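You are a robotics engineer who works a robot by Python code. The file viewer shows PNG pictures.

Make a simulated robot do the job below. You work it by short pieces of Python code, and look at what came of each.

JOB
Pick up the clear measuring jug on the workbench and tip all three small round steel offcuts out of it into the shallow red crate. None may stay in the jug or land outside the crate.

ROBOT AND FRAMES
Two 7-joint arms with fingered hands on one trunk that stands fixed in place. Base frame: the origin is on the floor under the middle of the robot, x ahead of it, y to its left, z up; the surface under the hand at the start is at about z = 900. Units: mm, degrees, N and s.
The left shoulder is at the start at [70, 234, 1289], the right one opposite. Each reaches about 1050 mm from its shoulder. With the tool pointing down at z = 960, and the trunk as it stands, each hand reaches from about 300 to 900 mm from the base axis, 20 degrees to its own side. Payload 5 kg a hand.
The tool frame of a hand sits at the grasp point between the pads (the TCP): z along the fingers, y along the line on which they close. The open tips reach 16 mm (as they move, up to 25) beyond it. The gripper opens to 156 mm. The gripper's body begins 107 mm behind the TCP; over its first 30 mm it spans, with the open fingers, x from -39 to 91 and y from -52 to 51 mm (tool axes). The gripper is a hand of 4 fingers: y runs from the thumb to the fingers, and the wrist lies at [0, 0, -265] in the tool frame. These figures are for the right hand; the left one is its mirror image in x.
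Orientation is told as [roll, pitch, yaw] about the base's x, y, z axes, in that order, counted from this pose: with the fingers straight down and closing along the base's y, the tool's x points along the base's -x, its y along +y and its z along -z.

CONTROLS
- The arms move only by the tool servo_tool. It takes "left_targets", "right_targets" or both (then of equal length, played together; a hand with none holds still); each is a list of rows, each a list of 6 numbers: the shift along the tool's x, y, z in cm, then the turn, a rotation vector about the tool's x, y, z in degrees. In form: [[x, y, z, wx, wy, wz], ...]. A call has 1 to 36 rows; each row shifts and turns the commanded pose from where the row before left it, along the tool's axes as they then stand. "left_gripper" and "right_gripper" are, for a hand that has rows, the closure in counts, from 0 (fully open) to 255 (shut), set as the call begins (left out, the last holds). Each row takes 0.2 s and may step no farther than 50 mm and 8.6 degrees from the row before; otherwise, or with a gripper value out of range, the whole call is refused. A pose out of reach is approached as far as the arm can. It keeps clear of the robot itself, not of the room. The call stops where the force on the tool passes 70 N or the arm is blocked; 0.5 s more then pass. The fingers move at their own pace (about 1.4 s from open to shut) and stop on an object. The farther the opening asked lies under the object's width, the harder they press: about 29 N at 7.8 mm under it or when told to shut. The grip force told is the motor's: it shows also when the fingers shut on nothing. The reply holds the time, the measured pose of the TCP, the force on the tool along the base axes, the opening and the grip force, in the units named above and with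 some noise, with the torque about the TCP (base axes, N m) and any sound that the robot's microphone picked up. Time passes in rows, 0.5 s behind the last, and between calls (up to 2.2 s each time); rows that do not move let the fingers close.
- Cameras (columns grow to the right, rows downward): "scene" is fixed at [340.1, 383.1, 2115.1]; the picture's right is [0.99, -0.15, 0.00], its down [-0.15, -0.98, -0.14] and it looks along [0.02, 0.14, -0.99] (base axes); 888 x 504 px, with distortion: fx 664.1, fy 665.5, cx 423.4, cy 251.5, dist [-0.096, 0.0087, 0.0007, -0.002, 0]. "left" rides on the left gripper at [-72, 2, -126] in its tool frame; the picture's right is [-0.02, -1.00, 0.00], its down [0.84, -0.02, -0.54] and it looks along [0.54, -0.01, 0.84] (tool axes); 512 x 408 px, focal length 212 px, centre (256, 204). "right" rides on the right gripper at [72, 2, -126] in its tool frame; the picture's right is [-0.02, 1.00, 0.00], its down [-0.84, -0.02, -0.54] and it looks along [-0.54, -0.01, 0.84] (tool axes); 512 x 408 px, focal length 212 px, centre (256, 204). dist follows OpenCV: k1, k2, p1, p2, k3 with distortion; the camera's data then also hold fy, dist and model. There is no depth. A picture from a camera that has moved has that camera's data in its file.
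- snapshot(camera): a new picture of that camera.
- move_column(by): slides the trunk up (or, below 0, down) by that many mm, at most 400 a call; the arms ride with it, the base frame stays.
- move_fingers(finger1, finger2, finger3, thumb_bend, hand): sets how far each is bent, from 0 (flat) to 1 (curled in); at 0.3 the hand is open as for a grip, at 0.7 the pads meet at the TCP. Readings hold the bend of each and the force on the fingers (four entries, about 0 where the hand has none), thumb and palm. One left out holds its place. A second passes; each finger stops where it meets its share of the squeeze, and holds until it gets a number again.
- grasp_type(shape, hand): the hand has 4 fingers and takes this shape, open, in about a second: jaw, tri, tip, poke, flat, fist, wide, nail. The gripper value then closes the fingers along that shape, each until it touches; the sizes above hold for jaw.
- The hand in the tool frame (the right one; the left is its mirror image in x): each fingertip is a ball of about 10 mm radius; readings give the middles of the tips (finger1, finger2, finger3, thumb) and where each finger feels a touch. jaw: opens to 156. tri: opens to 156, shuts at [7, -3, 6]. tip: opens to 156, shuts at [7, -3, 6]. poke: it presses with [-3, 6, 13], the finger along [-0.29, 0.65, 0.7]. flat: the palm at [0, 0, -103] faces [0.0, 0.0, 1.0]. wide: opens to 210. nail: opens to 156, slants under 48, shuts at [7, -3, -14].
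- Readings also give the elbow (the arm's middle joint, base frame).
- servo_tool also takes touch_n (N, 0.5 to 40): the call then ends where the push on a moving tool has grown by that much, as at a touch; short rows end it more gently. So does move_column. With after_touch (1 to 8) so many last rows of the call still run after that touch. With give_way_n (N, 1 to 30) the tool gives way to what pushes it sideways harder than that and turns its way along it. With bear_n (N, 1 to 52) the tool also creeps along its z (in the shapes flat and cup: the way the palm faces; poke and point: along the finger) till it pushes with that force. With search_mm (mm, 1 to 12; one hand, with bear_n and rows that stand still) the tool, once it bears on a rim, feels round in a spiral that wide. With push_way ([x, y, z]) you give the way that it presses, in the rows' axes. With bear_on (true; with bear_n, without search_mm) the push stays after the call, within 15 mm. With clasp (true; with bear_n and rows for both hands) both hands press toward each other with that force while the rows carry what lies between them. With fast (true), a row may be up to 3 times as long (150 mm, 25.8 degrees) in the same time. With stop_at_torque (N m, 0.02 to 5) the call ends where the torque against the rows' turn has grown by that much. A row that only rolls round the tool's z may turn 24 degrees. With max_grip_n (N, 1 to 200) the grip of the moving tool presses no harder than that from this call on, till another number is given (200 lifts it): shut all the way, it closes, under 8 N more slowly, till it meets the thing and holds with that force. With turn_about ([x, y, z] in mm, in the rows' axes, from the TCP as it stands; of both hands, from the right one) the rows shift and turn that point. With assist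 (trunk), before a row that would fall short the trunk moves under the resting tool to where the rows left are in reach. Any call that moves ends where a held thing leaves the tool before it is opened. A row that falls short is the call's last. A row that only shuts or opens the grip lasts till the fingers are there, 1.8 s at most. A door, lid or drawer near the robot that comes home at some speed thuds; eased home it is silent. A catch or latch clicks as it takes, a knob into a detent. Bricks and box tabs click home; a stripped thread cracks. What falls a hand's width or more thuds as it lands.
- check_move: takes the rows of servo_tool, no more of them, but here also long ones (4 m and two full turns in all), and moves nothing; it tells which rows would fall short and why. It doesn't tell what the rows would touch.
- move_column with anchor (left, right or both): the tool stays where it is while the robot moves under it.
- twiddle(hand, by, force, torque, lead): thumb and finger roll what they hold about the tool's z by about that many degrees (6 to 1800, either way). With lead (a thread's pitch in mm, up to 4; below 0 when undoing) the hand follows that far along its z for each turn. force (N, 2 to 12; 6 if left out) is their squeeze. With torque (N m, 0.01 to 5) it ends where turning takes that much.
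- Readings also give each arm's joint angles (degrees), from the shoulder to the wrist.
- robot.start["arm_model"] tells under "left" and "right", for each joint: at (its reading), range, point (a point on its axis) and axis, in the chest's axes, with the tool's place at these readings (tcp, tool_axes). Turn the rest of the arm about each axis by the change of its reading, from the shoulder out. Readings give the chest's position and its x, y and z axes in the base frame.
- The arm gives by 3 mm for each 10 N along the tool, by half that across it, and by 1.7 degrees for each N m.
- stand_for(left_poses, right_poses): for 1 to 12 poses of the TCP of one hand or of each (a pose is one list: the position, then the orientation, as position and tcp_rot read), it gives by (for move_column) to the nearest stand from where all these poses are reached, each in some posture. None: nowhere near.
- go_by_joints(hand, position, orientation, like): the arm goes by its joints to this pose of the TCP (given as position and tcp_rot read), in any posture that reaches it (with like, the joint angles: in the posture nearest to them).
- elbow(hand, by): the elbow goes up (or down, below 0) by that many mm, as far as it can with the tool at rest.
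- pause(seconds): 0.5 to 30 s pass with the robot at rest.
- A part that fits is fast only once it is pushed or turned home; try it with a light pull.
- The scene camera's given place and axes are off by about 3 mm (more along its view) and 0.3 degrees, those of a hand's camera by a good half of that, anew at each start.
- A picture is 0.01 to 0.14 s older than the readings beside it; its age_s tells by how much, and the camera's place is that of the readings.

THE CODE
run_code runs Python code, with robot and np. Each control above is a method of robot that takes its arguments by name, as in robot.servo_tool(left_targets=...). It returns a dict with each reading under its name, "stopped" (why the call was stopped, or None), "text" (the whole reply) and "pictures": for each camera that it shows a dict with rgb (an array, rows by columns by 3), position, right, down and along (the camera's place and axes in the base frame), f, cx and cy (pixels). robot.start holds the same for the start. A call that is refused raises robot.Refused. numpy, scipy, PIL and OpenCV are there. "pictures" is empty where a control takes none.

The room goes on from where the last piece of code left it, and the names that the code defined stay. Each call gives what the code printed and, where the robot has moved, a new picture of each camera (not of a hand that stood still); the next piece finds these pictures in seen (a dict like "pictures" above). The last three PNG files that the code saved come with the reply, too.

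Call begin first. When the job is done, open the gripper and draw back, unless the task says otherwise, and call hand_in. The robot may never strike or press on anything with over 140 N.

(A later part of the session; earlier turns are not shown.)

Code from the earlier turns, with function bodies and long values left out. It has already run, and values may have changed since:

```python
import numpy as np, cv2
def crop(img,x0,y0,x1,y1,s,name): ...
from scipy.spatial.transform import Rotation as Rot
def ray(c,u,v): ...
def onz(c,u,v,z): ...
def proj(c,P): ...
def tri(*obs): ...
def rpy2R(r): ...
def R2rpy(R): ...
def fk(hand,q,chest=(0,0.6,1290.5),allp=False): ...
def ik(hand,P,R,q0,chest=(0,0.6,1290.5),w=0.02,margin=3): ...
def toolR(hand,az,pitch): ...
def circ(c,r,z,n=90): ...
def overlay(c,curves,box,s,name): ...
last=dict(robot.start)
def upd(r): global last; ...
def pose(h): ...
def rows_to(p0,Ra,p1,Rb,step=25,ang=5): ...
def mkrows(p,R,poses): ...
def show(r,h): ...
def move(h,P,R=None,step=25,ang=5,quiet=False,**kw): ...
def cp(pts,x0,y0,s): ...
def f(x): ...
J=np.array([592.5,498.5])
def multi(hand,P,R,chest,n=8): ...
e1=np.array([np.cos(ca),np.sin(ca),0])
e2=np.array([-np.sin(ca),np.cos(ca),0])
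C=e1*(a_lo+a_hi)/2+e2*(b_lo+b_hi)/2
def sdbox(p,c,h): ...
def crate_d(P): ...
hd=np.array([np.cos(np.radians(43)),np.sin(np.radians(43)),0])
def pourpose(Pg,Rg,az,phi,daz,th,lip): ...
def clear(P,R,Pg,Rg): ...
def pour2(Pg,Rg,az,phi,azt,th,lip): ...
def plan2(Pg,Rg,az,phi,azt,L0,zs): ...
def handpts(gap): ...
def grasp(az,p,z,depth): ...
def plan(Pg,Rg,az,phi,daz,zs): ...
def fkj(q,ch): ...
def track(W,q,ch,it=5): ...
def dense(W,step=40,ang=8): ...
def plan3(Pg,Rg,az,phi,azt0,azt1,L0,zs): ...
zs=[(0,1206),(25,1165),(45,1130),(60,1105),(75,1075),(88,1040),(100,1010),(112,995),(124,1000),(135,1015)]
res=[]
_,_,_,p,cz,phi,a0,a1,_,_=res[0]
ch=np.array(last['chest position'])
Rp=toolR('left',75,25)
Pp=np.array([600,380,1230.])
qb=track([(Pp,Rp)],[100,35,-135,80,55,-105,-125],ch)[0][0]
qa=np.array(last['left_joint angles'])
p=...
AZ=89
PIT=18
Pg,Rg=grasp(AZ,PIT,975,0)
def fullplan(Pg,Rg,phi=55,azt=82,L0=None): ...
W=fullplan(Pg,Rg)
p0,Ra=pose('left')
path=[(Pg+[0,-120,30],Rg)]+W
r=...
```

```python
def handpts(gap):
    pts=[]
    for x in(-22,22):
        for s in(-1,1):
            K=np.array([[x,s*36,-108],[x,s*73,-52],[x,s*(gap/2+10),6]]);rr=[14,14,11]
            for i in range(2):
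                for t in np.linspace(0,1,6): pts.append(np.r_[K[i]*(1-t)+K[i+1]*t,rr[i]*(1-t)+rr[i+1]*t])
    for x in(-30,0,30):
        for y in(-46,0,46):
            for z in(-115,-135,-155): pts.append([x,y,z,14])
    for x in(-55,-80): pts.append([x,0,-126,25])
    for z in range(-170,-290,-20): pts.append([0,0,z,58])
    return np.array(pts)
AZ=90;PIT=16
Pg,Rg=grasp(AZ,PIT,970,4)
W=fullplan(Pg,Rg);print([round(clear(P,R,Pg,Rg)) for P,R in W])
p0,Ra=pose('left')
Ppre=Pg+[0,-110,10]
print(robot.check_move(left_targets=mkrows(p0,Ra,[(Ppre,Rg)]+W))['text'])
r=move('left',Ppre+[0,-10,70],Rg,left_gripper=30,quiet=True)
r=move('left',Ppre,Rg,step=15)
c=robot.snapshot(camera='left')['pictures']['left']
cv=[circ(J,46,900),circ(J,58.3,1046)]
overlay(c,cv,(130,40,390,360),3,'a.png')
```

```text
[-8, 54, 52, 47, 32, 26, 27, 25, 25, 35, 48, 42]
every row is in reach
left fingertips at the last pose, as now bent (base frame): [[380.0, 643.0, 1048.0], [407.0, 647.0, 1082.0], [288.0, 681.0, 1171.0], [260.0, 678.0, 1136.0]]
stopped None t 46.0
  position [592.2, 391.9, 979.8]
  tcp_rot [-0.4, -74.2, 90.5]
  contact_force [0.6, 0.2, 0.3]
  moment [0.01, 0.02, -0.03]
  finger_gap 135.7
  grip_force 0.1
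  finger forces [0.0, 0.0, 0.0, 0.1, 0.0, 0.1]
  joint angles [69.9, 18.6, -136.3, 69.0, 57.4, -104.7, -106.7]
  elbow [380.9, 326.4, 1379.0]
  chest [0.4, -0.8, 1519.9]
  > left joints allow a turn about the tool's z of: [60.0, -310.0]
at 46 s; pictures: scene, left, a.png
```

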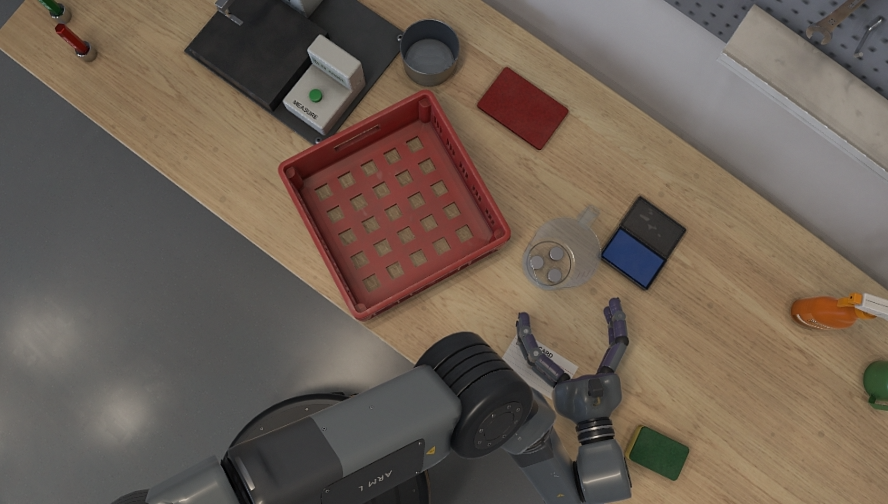

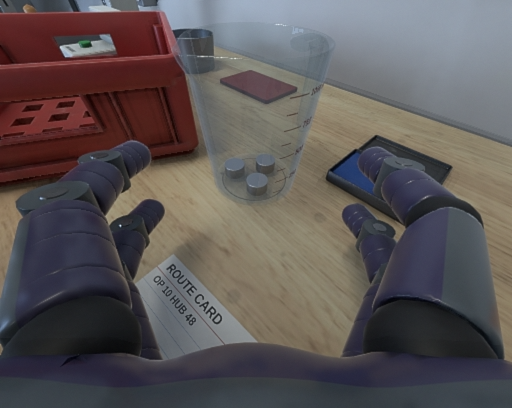

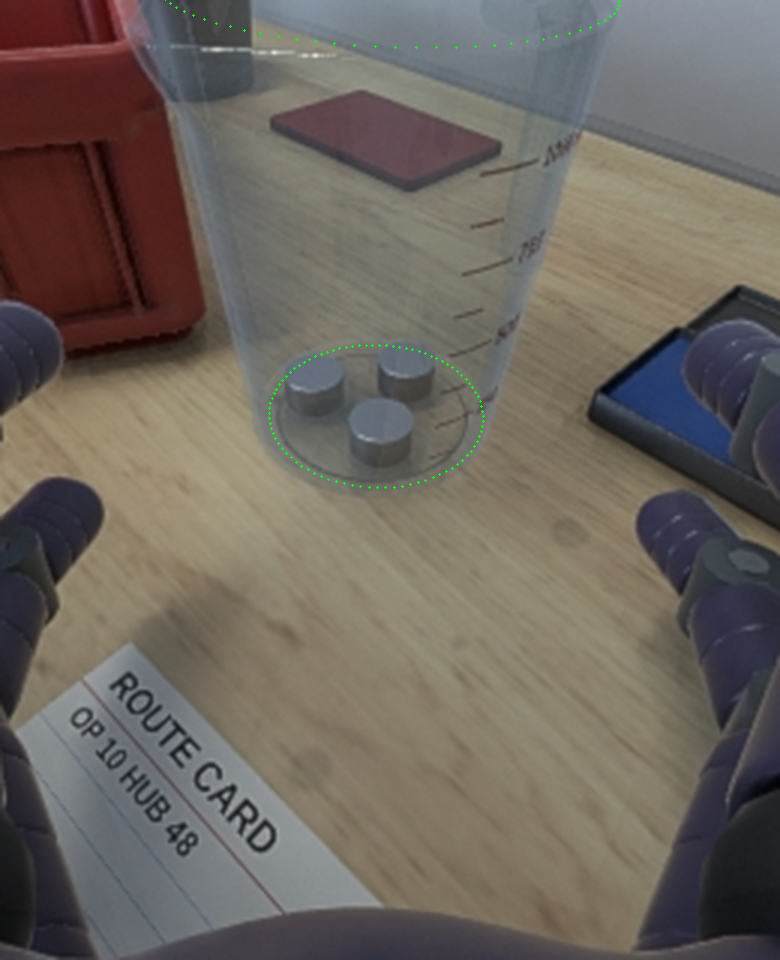

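```python
r=move('left',Pg+[0,-25,0],Rg,step=8,touch_n=4)
s_=robot.snapshot(camera='scene')['pictures']['scene'];crop(s_['rgb'],480,190,660,370,5,'a.png')
```

```text
stopped None t 49.9
  position [593.5, 476.4, 967.0]
  tcp_rot [-0.7, -74.1, 90.6]
  contact_force [0.3, 0.5, 0.0]
  moment [0.01, 0.0, 0.0]
  finger_gap 135.7
  grip_force 0.0
  finger forces [0.0, 0.0, 0.0, 0.1, 0.0, 0.0]
  joint angles [65.3, 28.4, -130.0, 67.5, 45.5, -101.4, -111.6]
  elbow [353.0, 380.3, 1365.0]
  chest [-0.9, 0.4, 1518.0]
  > left joints allow a turn about the tool's z of: [60.0, -310.0]
at 50 s; pictures: scene, left, a.png
```

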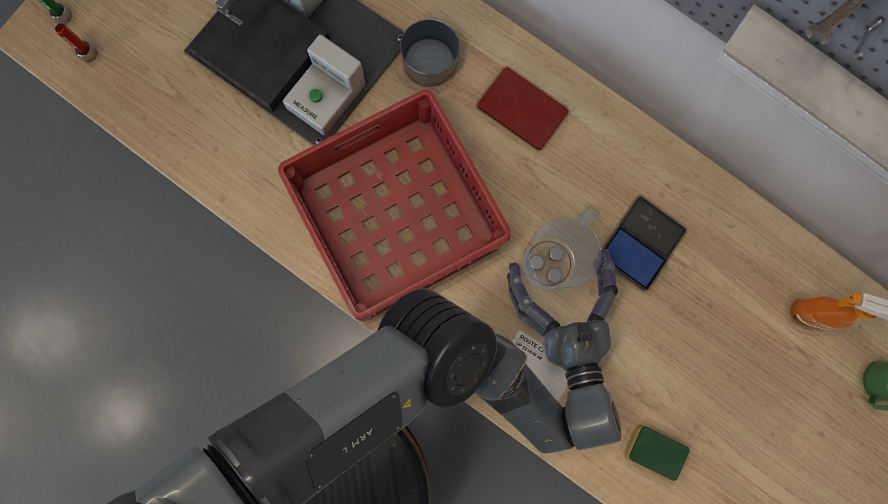

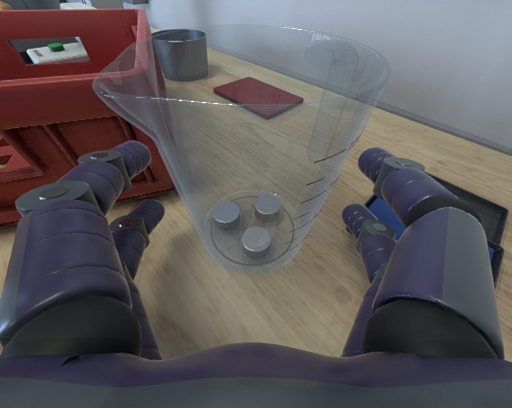

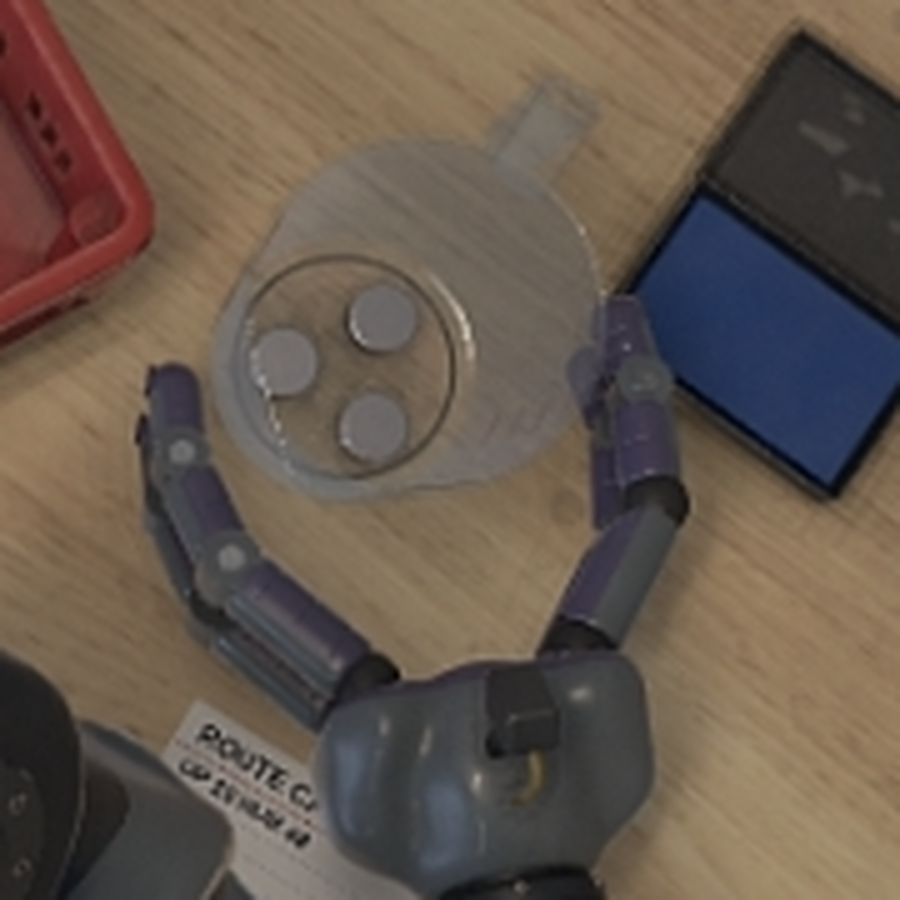

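```python
r=move('left',Pg+[0,1,0],Rg,step=5,touch_n=3)
s_=robot.snapshot(camera='scene')['pictures']['scene'];crop(s_['rgb'],480,190,660,370,5,'a.png')
```

```text
stopped None t 51.4
  position [592.2, 503.9, 968.8]
  tcp_rot [-0.6, -74.1, 90.6]
  contact_force [-0.3, -0.6, 0.5]
  moment [-0.03, -0.01, -0.02]
  finger_gap 135.7
  grip_force 0.0
  finger forces [0.0, 0.0, 0.0, 0.0, 0.0, 0.0]
  joint angles [65.7, 30.8, -130.5, 67.9, 44.3, -99.7, -112.2]
  elbow [347.3, 392.1, 1366.9]
  chest [-0.8, 0.3, 1518.0]
  > left joints allow a turn about the tool's z of: [60.0, -310.0]
at 51 s; pictures: scene, left, a.png
```

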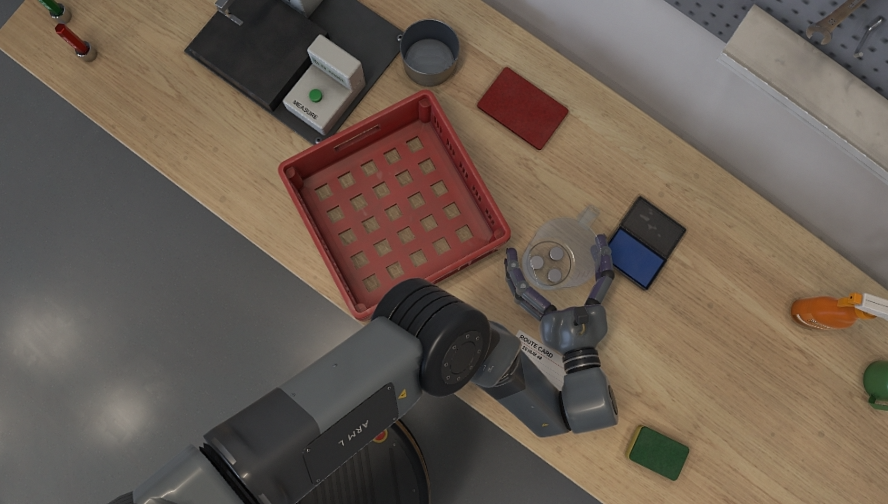

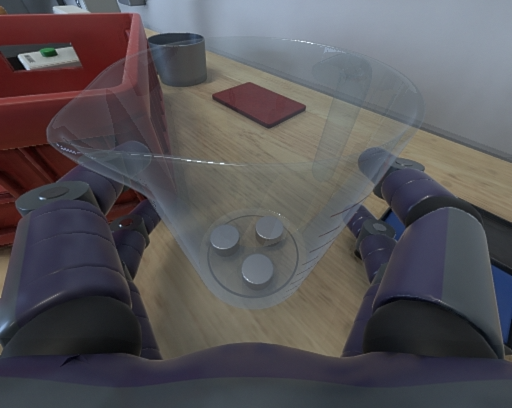

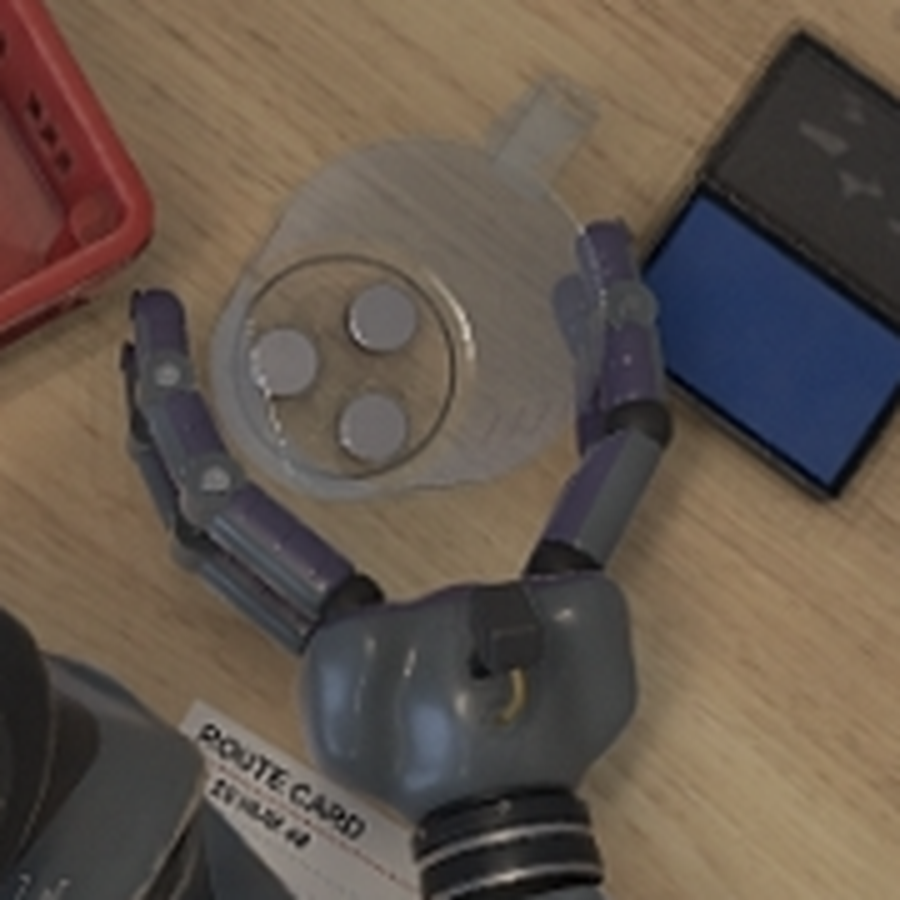

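```python
r=upd(robot.servo_tool(left_targets=[[0]*6]*3,left_gripper=66));print(r['left_finger_gap'],r['left_finger forces'])
r=upd(robot.servo_tool(left_targets=[[0]*6]*6,left_gripper=255,max_grip_n=20));show(r,'left');print(r['left_fingertips'],r['left_bend'])
print([ (k,v) for k,v in r.items() if 'touch' in k])
s_=robot.snapshot(camera='scene')['pictures']['scene'];crop(s_['rgb'],480,190,660,370,5,'a.png')
```

```text
115.3 [0.0, 0.0, 0.0, 0.0, 0.1, 0.1]
stopped None t 54.8
  position [591.6, 503.0, 968.4]
  tcp_rot [-0.4, -74.1, 90.2]
  contact_force [1.0, 0.9, -0.4]
  moment [0.02, 0.05, 0.01]
  finger_gap 99.1
  grip_force 19.9
  finger forces [19.7, 19.4, 17.3, 0.0, 21.3, 0.1]
  joint angles [65.6, 30.7, -130.6, 67.8, 44.3, -99.7, -112.3]
  elbow [347.3, 392.1, 1366.9]
  chest [-0.6, 0.3, 1518.0]
  > left joints allow a turn about the tool's z of: [60.0, -310.0]
[[-22.5, 59.2, 6.0], [22.7, 59.3, 6.2], [22.1, -57.8, 5.5], [-22.0, -60.1, 5.8]] [0.45, 0.45, 0.45, 0.44]
[('left_touch', [[-21.9, 53.1, 5.0], [22.3, 53.7, 4.5], [22.6, -52.4, 4.4], [-22.2, -55.7, -10.7]])]
at 55 s; pictures: scene, left, a.png
```

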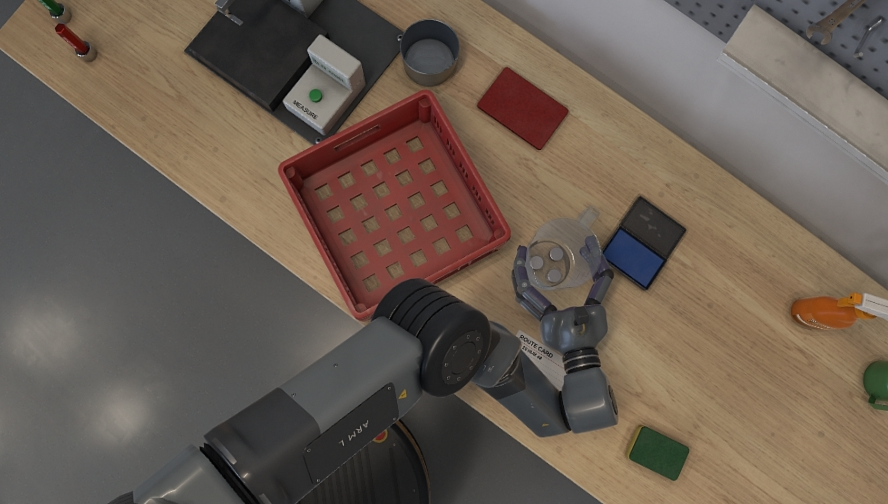

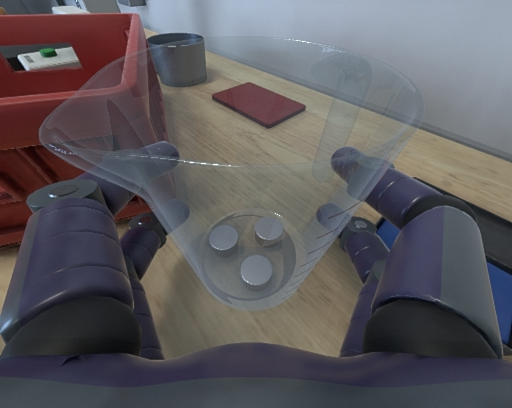

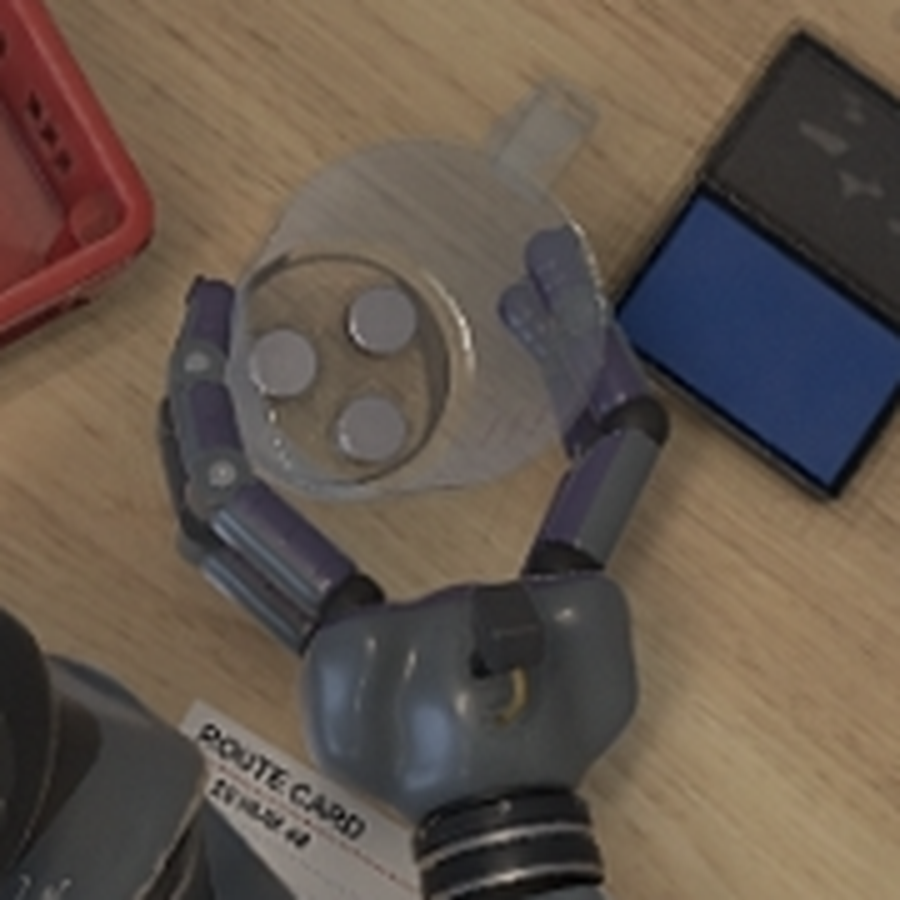

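```python
Pg,Rg=pose('left');Lg=seen['left']
r=move('left',Pg+[3,-3,30],Rg,step=5,quiet=True)
r=upd(robot.pause(seconds=1));show(r,'left')
if r['left_finger_gap']>95:
    r=move('left',Pg+[5,-5,165],Rot.from_euler('z',-8,degrees=True).as_matrix()@Rg,step=12,ang=2)
```

```text
stopped None t 57.5
  position [594.9, 499.9, 999.7]
  tcp_rot [0.1, -74.0, 89.9]
  contact_force [0.4, -0.5, -3.1]
  moment [0.01, -0.01, 0.02]
  finger_gap 99.1
  grip_force 20.0
  finger forces [19.9, 19.5, 17.4, 0.0, 21.1, 0.1]
  joint angles [69.0, 33.7, -129.8, 73.6, 43.5, -102.6, -113.0]
  elbow [345.8, 406.7, 1389.2]
  chest [-0.4, 0.5, 1518.0]
stopped None t 60.3
  position [596.8, 499.1, 1132.8]
  tcp_rot [0.5, -74.1, 81.7]
  contact_force [-0.2, 0.0, -3.0]
  moment [0.01, 0.0, 0.0]
  finger_gap 99.1
  grip_force 20.4
  finger forces [19.9, 19.5, 17.3, 0.0, 21.3, 0.1]
  joint angles [84.1, 48.8, -131.4, 99.2, 34.2, -109.8, -119.5]
  elbow [318.2, 481.3, 1471.8]
  chest [-0.4, 1.1, 1522.8]
  > left joints allow a turn about the tool's z of: [60.0, -350.0]
at 60 s; pictures: scene, left
```

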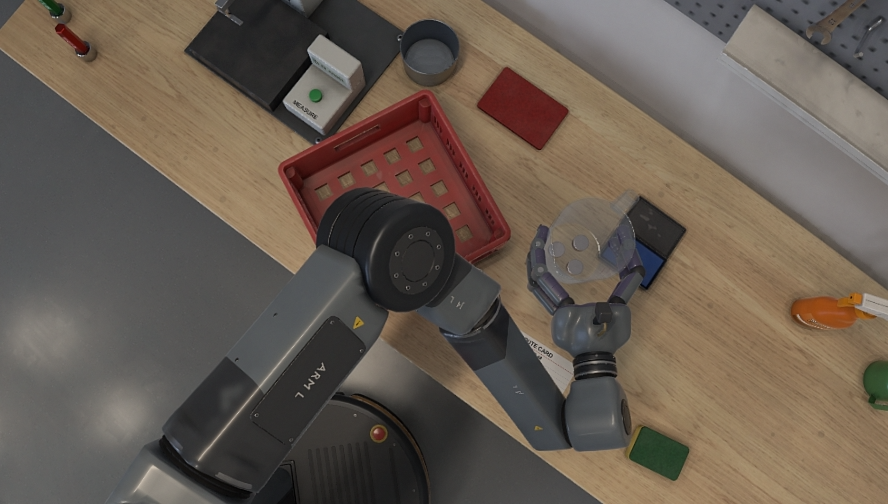

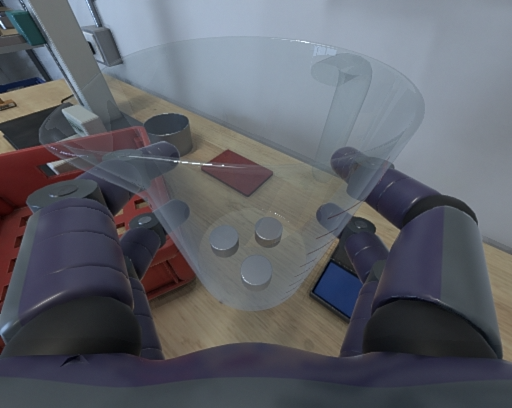

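```python
sd=-hd
jp=[np.c_[circ((0,0),50+8.5*h/146,h,36),np.zeros(36)] for h in np.linspace(0,146,8)]
jp.append(np.array([np.r_[hd*r+[0,0,z],12] for r,z in[(65,135),(80,135),(95,125),(97,100),(97,70),(95,40),(95,22)]]))
jp.append(np.array([np.r_[sd*74+[0,0,146],3],np.r_[sd*65+[0,0,130],3]]))
jp=np.vstack(jp)
def pp_(phi,azt,th,lip): return pour2(Pg,Rg,90,phi,azt,th,lip)
for phi in(45,55):
 for azt in(75,82):
  for a,b in[(0,15),(-25,15),(-40,15),(-40,35),(-30,30),(-40,0)]:
    L0=C+e1*a+e2*b;o=[]
    for th in(45,60,70,78,85,92,100,112,124,135):
        for z in range(930,1250,5):
            P,R=pp_(phi,azt,th,L0+[0,0,z])
            if clear(P,R,Pg,Rg)>22:break
        o.append(z)
    print(phi,azt,a,b,o)
for th in(45,85,110,135):
    P,R=pp_(50,80,th,C+[0,0,1000]);u=R@Rg.T@[0,0,1];print(th,np.degrees(np.arctan2(u[1],u[0]))%360)
```

```text
45 75 0 15 [1115, 1095, 1085, 1070, 1050, 1035, 1015, 985, 980, 990]
45 75 -25 15 [1115, 1075, 1065, 1055, 1040, 1025, 1000, 980, 980, 1005]
45 75 -40 15 [1115, 1075, 1040, 1025, 1010, 975, 980, 980, 985, 1010]
45 75 -40 35 [1095, 1065, 1040, 1025, 1010, 995, 995, 995, 995, 1010]
45 75 -30 30 [1100, 1065, 1055, 1045, 1035, 1015, 990, 990, 995, 1005]
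45 75 -40 0 [1125, 1090, 1050, 1030, 1015, 990, 945, 965, 985, 1010]
45 82 0 15 [1115, 1100, 1085, 1070, 1050, 1035, 1015, 985, 970, 970]
45 82 -25 15 [1110, 1080, 1070, 1055, 1045, 1025, 1000, 980, 975, 1000]
45 82 -40 15 [1110, 1065, 1045, 1030, 1000, 980, 980, 980, 985, 1005]
45 82 -40 35 [1095, 1065, 1045, 1030, 1000, 995, 995, 995, 995, 1005]
45 82 -30 30 [1100, 1070, 1065, 1050, 1035, 1020, 995, 990, 990, 1005]
45 82 -40 0 [1125, 1080, 1045, 1030, 1005, 950, 945, 960, 985, 1005]
55 75 0 15 [1115, 1100, 1085, 1070, 1050, 1035, 1015, 985, 975, 1000]
55 75 -25 15 [1110, 1075, 1065, 1055, 1040, 1025, 1000, 970, 995, 1015]
55 75 -40 15 [1110, 1060, 1040, 1025, 1005, 970, 960, 980, 1000, 1015]
55 75 -40 35 [1090, 1055, 1040, 1025, 1005, 975, 975, 980, 1000, 1015]
55 75 -30 30 [1090, 1070, 1060, 1045, 1035, 1015, 975, 975, 995, 1015]
55 75 -40 0 [1120, 1085, 1060, 1045, 1025, 1005, 975, 980, 1000, 1015]
55 82 0 15 [1120, 1105, 1090, 1070, 1050, 1035, 1015, 985, 975, 985]
55 82 -25 15 [1100, 1085, 1070, 1060, 1045, 1025, 1000, 965, 985, 1010]
55 82 -40 15 [1100, 1060, 1045, 1030, 1005, 965, 960, 975, 995, 1015]
55 82 -40 35 [1090, 1060, 1045, 1030, 1005, 980, 975, 975, 995, 1015]
55 82 -30 30 [1090, 1075, 1065, 1050, 1035, 1020, 975, 975, 990, 1015]
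55 82 -40 0 [1115, 1075, 1055, 1035, 1010, 985, 970, 975, 995, 1015]
45 151.9078273483007
85 186.5251399324757
110 202.33875435058818
135 210.3949226312378
at 60 s; pictures: none, as the robot has not moved
```

```python
KN=np.array([[0,1212,-20],[25,1165,-35],[45,1120,-42],[60,1075,-43],[70,1052,-43],[78,1037,-43],[85,1012,-43],[92,990,-43],[100,982,-42],[112,982,-35],[124,992,-22],[135,1003,-12]])
def PP(th):
    z=np.interp(th,KN[:,0],KN[:,1]);a=np.interp(th,KN[:,0],KN[:,2])
    return pp_(52,80,th,C+e1*a+e2*15+[0,0,z])
print([(th,round(clear(*PP(th),Pg,Rg))) for th in range(0,136,5)])
p0,Ra=pose('left')
print([round(clear(P,R,Pg,Rg)) for P,R in rows_to(p0,Ra,*PP(0))])
t=robot.check_move(left_targets=mkrows(p0,Ra,[PP(th) for th in range(0,136,5)]))['text'];print(t)
def tilt():
    P,R=pose('left');return np.degrees(np.arccos((R@Rg.T)[2,2]))
def pour(t0,t1,d=2.5,**kw):
    n=int(np.ceil(abs(t1-t0)/d));p0,Ra=pose('left')
    rows=mkrows(p0,Ra,[PP(th) for th in np.linspace(t0,t1,n+1)[1:]])
    r=upd(robot.servo_tool(left_targets=rows,**kw));show(r,'left')
    print('tilt',tilt(),'err',pose('left')[0]-PP(t1)[0],'clear',clear(*pose('left'),Pg,Rg));return r
if 'every row' in t:
    r=move('left',*PP(0),step=15,ang=2)
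    if not r['stopped']: r=pour(0,45)
```

```text
[(0, 65), (5, 58), (10, 53), (15, 50), (20, 47), (25, 45), (30, 41), (35, 37), (40, 35), (45, 34), (50, 32), (55, 32), (60, 34), (65, 31), (70, 29), (75, 28), (80, 28), (85, 27), (90, 29), (95, 33), (100, 33), (105, 33), (110, 33), (115, 35), (120, 33), (125, 31), (130, 28), (135, 25)]
[46, 43, 43, 43, 43, 43, 43, 44, 46, 54, 65]
every row is in reach
left fingertips at the last pose, as now bent (base frame): [[359.0, 643.0, 1044.0], [386.0, 646.0, 1080.0], [294.0, 678.0, 1144.0], [266.0, 676.0, 1110.0]]
stopped None t 64.5
  position [343.9, 602.4, 1133.3]
  tcp_rot [-0.6, -74.3, 80.5]
  contact_force [0.1, 0.2, -3.8]
  moment [0.0, -0.01, -0.01]
  finger_gap 99.0
  grip_force 19.8
  finger forces [20.0, 19.5, 17.4, 0.0, 21.1, 0.0]
  joint angles [63.5, 91.0, -127.2, 128.4, -2.5, -109.0, -118.8]
  elbow [79.2, 584.0, 1489.6]
  chest [0.7, 1.2, 1518.3]
  > left joints allow a turn about the tool's z of: [50.0, -290.0]
stopped None t 68.6
  position [366.3, 594.9, 1102.8]
  tcp_rot [-42.4, -34.0, 138.3]
  contact_force [-0.2, 0.3, -3.2]
  moment [0.03, 0.04, -0.02]
  finger_gap 99.1
  grip_force 20.5
  finger forces [19.5, 20.8, 17.0, 0.1, 20.4, 0.0]
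  joint angles [68.6, 99.4, -121.6, 132.6, 11.0, -88.9, -84.0]
  elbow [34.6, 586.6, 1513.5]
  chest [0.3, 0.9, 1517.1]
  > left joints allow a turn about the tool's z of: [90.0, -260.0]
tilt 45.04235947590073 err [-1.3  0.9 -0.9] clear 33.99470990889359
at 69 s; pictures: scene, left
```

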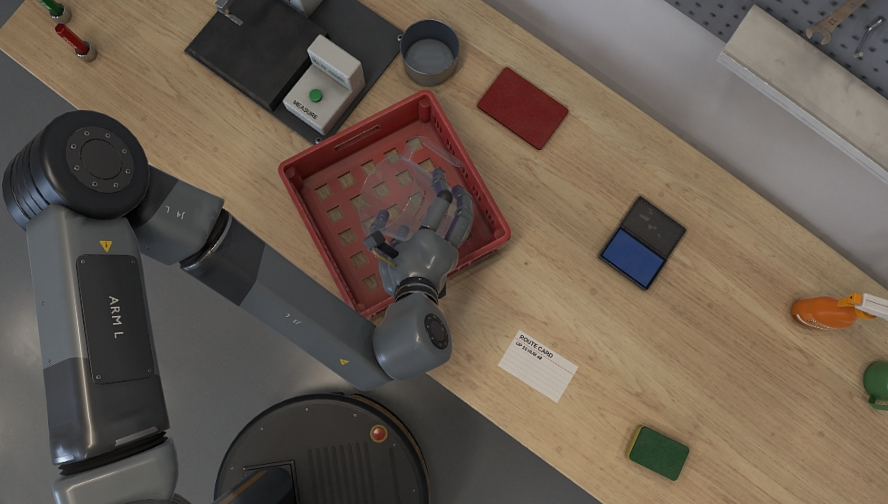

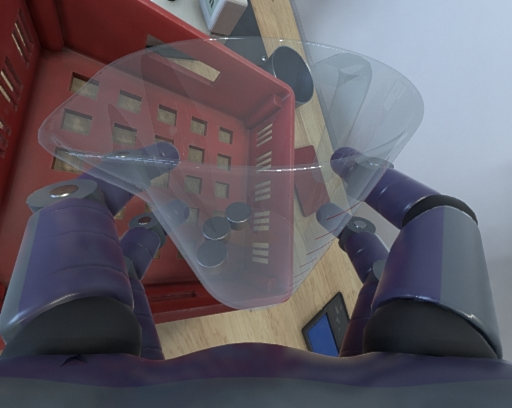

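```python
r=pour(45,78,d=2,touch_n=6)
s_=robot.snapshot(camera='scene')['pictures']['scene'];crop(s_['rgb'],270,80,530,340,4,'a.png')
```

```text
stopped None t 73.2
  position [369.8, 635.5, 1077.1]
  tcp_rot [-50.5, -2.1, 168.4]
  contact_force [-0.6, -0.3, -3.7]
  moment [0.03, 0.09, -0.03]
  finger_gap 99.1
  grip_force 19.7
  finger forces [19.6, 21.1, 17.0, 0.0, 20.4, 0.0]
  joint angles [69.3, 99.9, -122.9, 126.3, 11.7, -81.2, -42.6]
  elbow [31.0, 584.2, 1515.4]
  chest [0.4, 0.9, 1517.1]
  > left joints allow a turn about the tool's z of: [130.0, -220.0]
tilt 77.82755040455432 err [ 1.  -1.2  2.9] clear 29.14487998728596
at 73 s; pictures: scene, left, a.png
```

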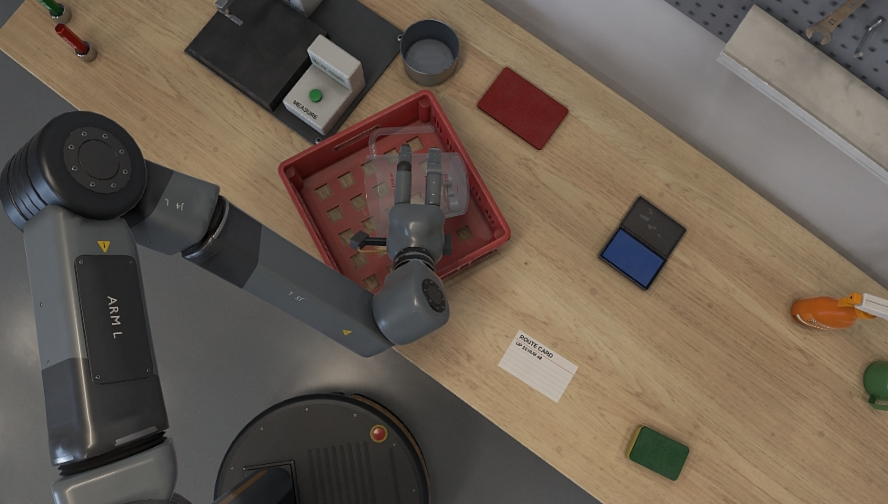

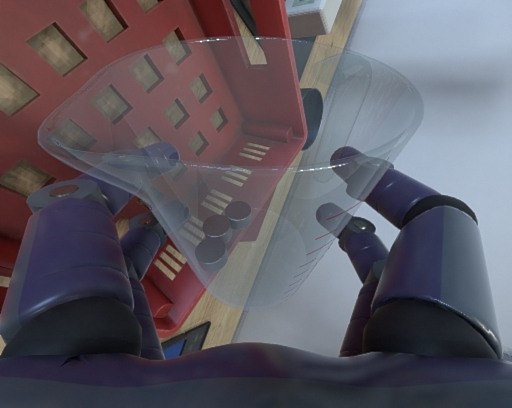

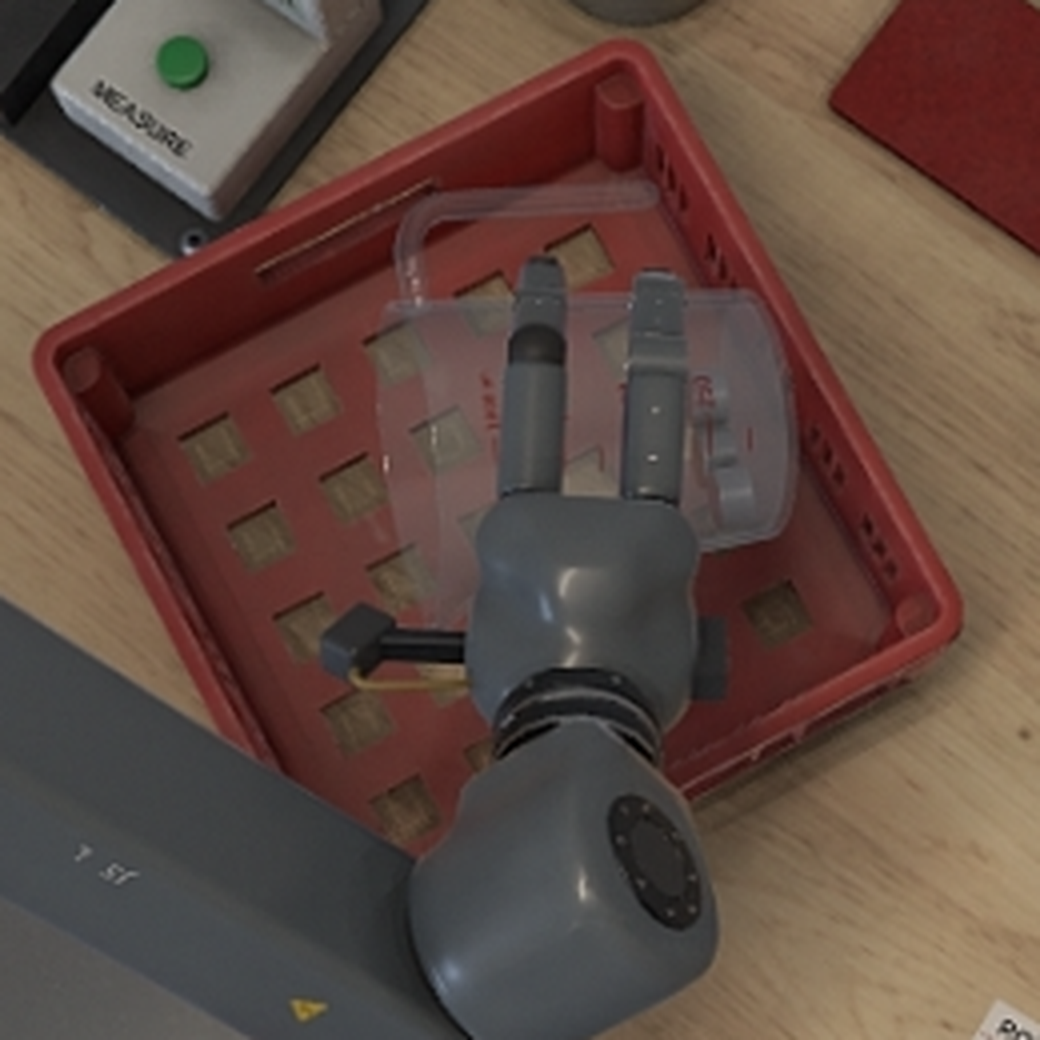

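```python
r=pour(78,102,d=1.2,touch_n=6)
r=upd(robot.pause(seconds=1.5));show(r,'left')
s_=robot.snapshot(camera='scene')['pictures']['scene'];crop(s_['rgb'],270,80,530,340,4,'a.png')
```

```text
stopped None t 77.6
  position [344.4, 655.3, 1049.9]
  tcp_rot [-56.0, 21.5, -176.4]
  contact_force [-0.1, -0.6, -3.2]
  moment [0.0, 0.1, 0.01]
  finger_gap 99.0
  grip_force 20.1
  finger forces [19.5, 21.2, 17.2, 0.0, 20.3, 0.0]
  joint angles [64.3, 94.8, -127.5, 120.5, 3.3, -84.4, -4.6]
  elbow [58.0, 585.4, 1506.6]
  chest [-0.8, 1.5, 1521.7]
  > left joints allow a turn about the tool's z of: [170.0, -180.0]
tilt 102.03278008165954 err [-0.1  0.2 -1.6] clear 31.635745991751698
stopped None t 79.1
  position [344.9, 655.2, 1049.6]
  tcp_rot [-56.0, 21.4, -176.4]
  contact_force [0.6, 0.2, -3.1]
  moment [-0.03, 0.13, 0.03]
  finger_gap 99.0
  grip_force 20.3
  finger forces [19.6, 21.1, 17.2, 0.0, 20.3, 0.0]
  joint angles [64.3, 94.7, -127.5, 120.4, 3.3, -84.5, -4.6]
  elbow [60.7, 585.8, 1504.4]
  chest [-0.3, 1.4, 1521.7]
at 79 s; pictures: scene, left, a.png
```

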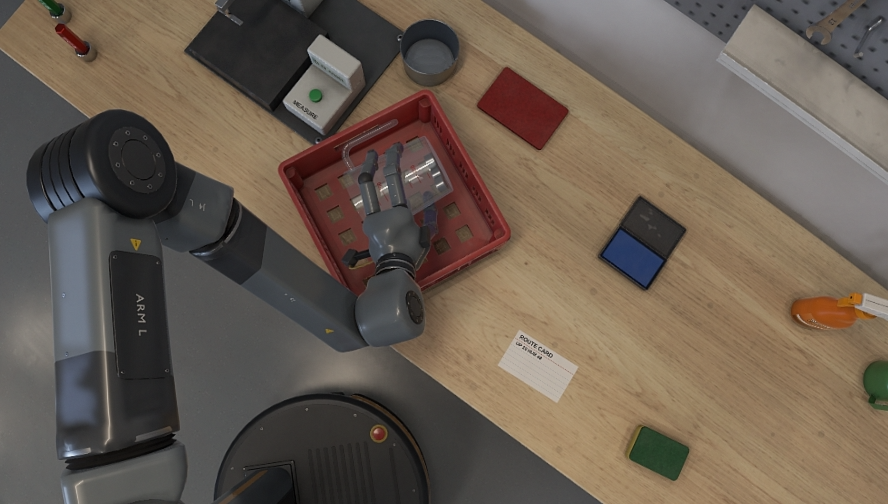

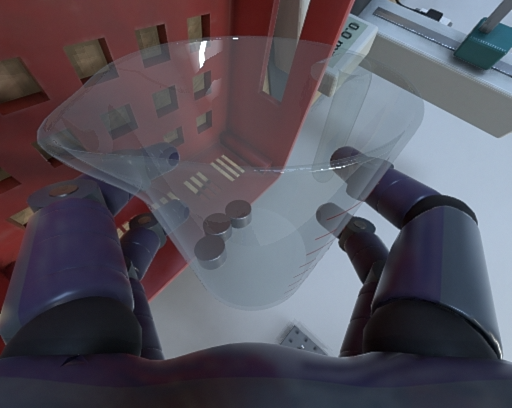

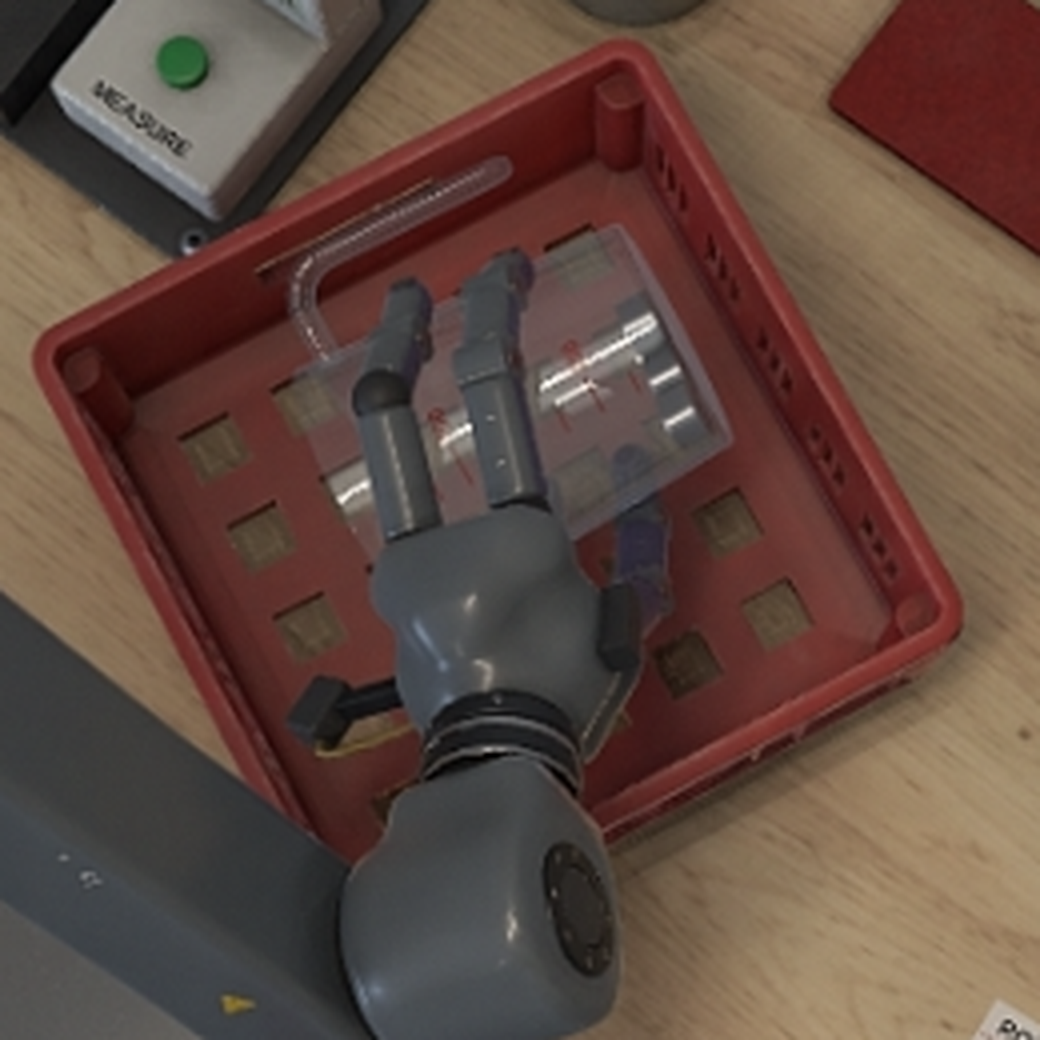

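```python
r=pour(102,118,d=0.8,touch_n=6)
r=upd(robot.pause(seconds=1.5));show(r,'left')
s_=robot.snapshot(camera='scene')['pictures']['scene'];crop(s_['rgb'],270,80,530,340,4,'a.png')
```

```text
stopped None t 83.5
  position [333.3, 658.7, 1071.8]
  tcp_rot [-60.6, 37.2, -171.1]
  contact_force [-0.6, -0.4, -1.5]
  moment [0.01, 0.0, 0.01]
  finger_gap 99.0
  grip_force 20.5
  finger forces [19.3, 20.3, 17.3, 0.0, 20.4, 0.1]
  joint angles [62.4, 93.0, -128.6, 120.4, -0.9, -93.1, 14.6]
  elbow [69.2, 586.4, 1501.3]
  chest [-0.8, 1.3, 1521.7]
  > left joints allow a turn about the tool's z of: [180.0, -160.0]
tilt 118.23050530863085 err [0.1 1.1 0.2] clear 34.54497752344545
stopped None t 85.0
  position [333.5, 658.8, 1071.8]
  tcp_rot [-60.7, 37.2, -171.0]
  contact_force [1.5, -0.3, -1.6]
  moment [-0.01, 0.03, 0.01]
  finger_gap 99.0
  grip_force 20.0
  finger forces [19.4, 20.2, 17.3, 0.0, 20.4, 0.1]
  joint angles [62.4, 93.0, -128.6, 120.3, -0.9, -93.1, 14.5]
  elbow [69.2, 586.4, 1501.3]
  chest [-0.4, 1.2, 1521.7]
at 85 s; pictures: scene, left, a.png
```

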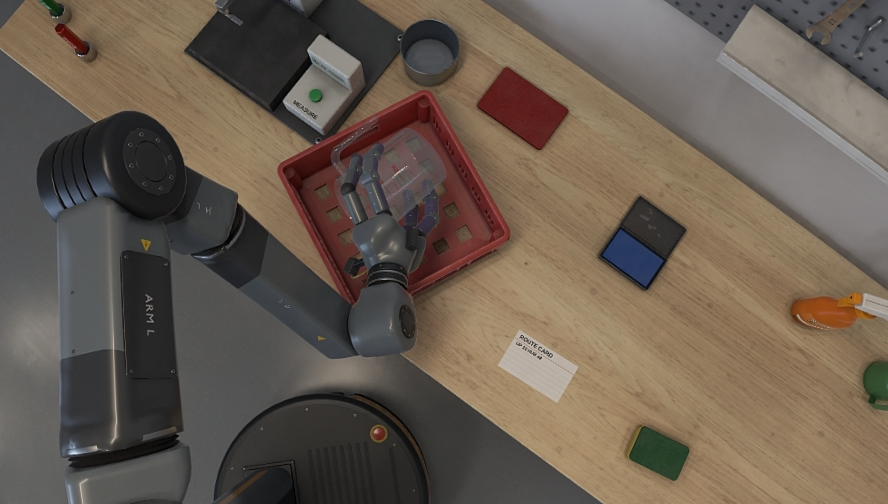

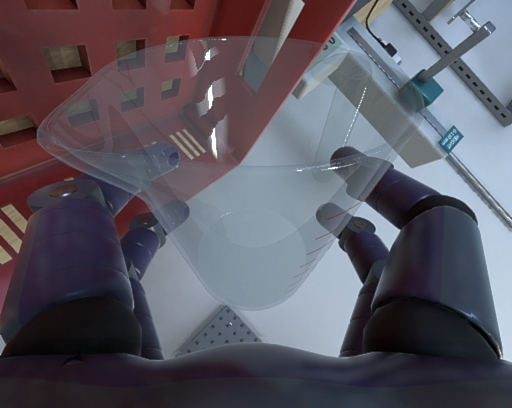

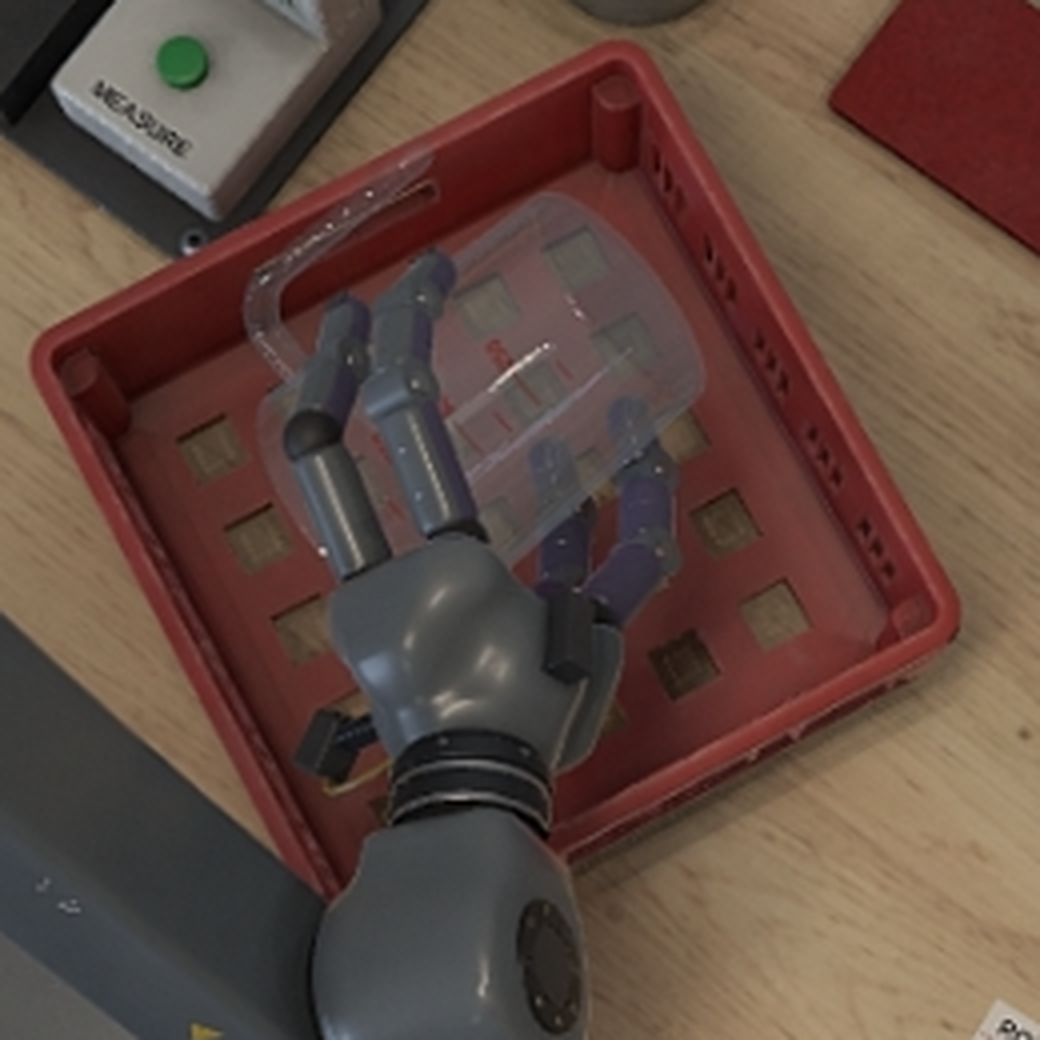

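```python
r=pour(118,60,d=2.5,touch_n=6)
if not r['stopped']: r=pour(60,0,d=3)
s_=robot.snapshot(camera='scene')['pictures']['scene'];crop(s_['rgb'],270,80,530,340,4,'a.png')
```

```text
stopped None t 90.6
  position [373.8, 610.1, 1085.2]
  tcp_rot [-46.8, -19.4, 152.2]
  contact_force [0.2, -0.3, -3.2]
  moment [0.01, 0.01, 0.04]
  finger_gap 99.0
  grip_force 20.0
  finger forces [19.3, 20.3, 17.3, 0.0, 20.3, 0.1]
  joint angles [61.3, 98.3, -114.9, 128.8, 13.3, -83.4, -64.4]
  elbow [45.5, 583.7, 1519.6]
  chest [-0.3, 1.3, 1521.7]
  > left joints allow a turn about the tool's z of: [110.0, -240.0]
tilt 60.155095416408834 err [-0.1 -1.9  1.8] clear 33.71666833931368
stopped None t 95.0
  position [341.1, 602.7, 1132.9]
  tcp_rot [-0.8, -74.1, 81.3]
  contact_force [-0.3, 0.5, -2.0]
  moment [0.0, -0.03, -0.01]
  finger_gap 99.0
  grip_force 19.9
  finger forces [18.9, 19.8, 17.6, 0.0, 20.6, 0.0]
  joint angles [50.3, 90.4, -114.4, 128.0, -1.6, -109.2, -117.8]
  elbow [81.4, 585.0, 1493.2]
  chest [-0.5, 1.3, 1521.7]
  > left joints allow a turn about the tool's z of: [50.0, -290.0]
tilt 0.10958348164056869 err [-1.   1.  -1.5] clear 65.0182570343674
at 95 s; pictures: scene, left, a.png
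```

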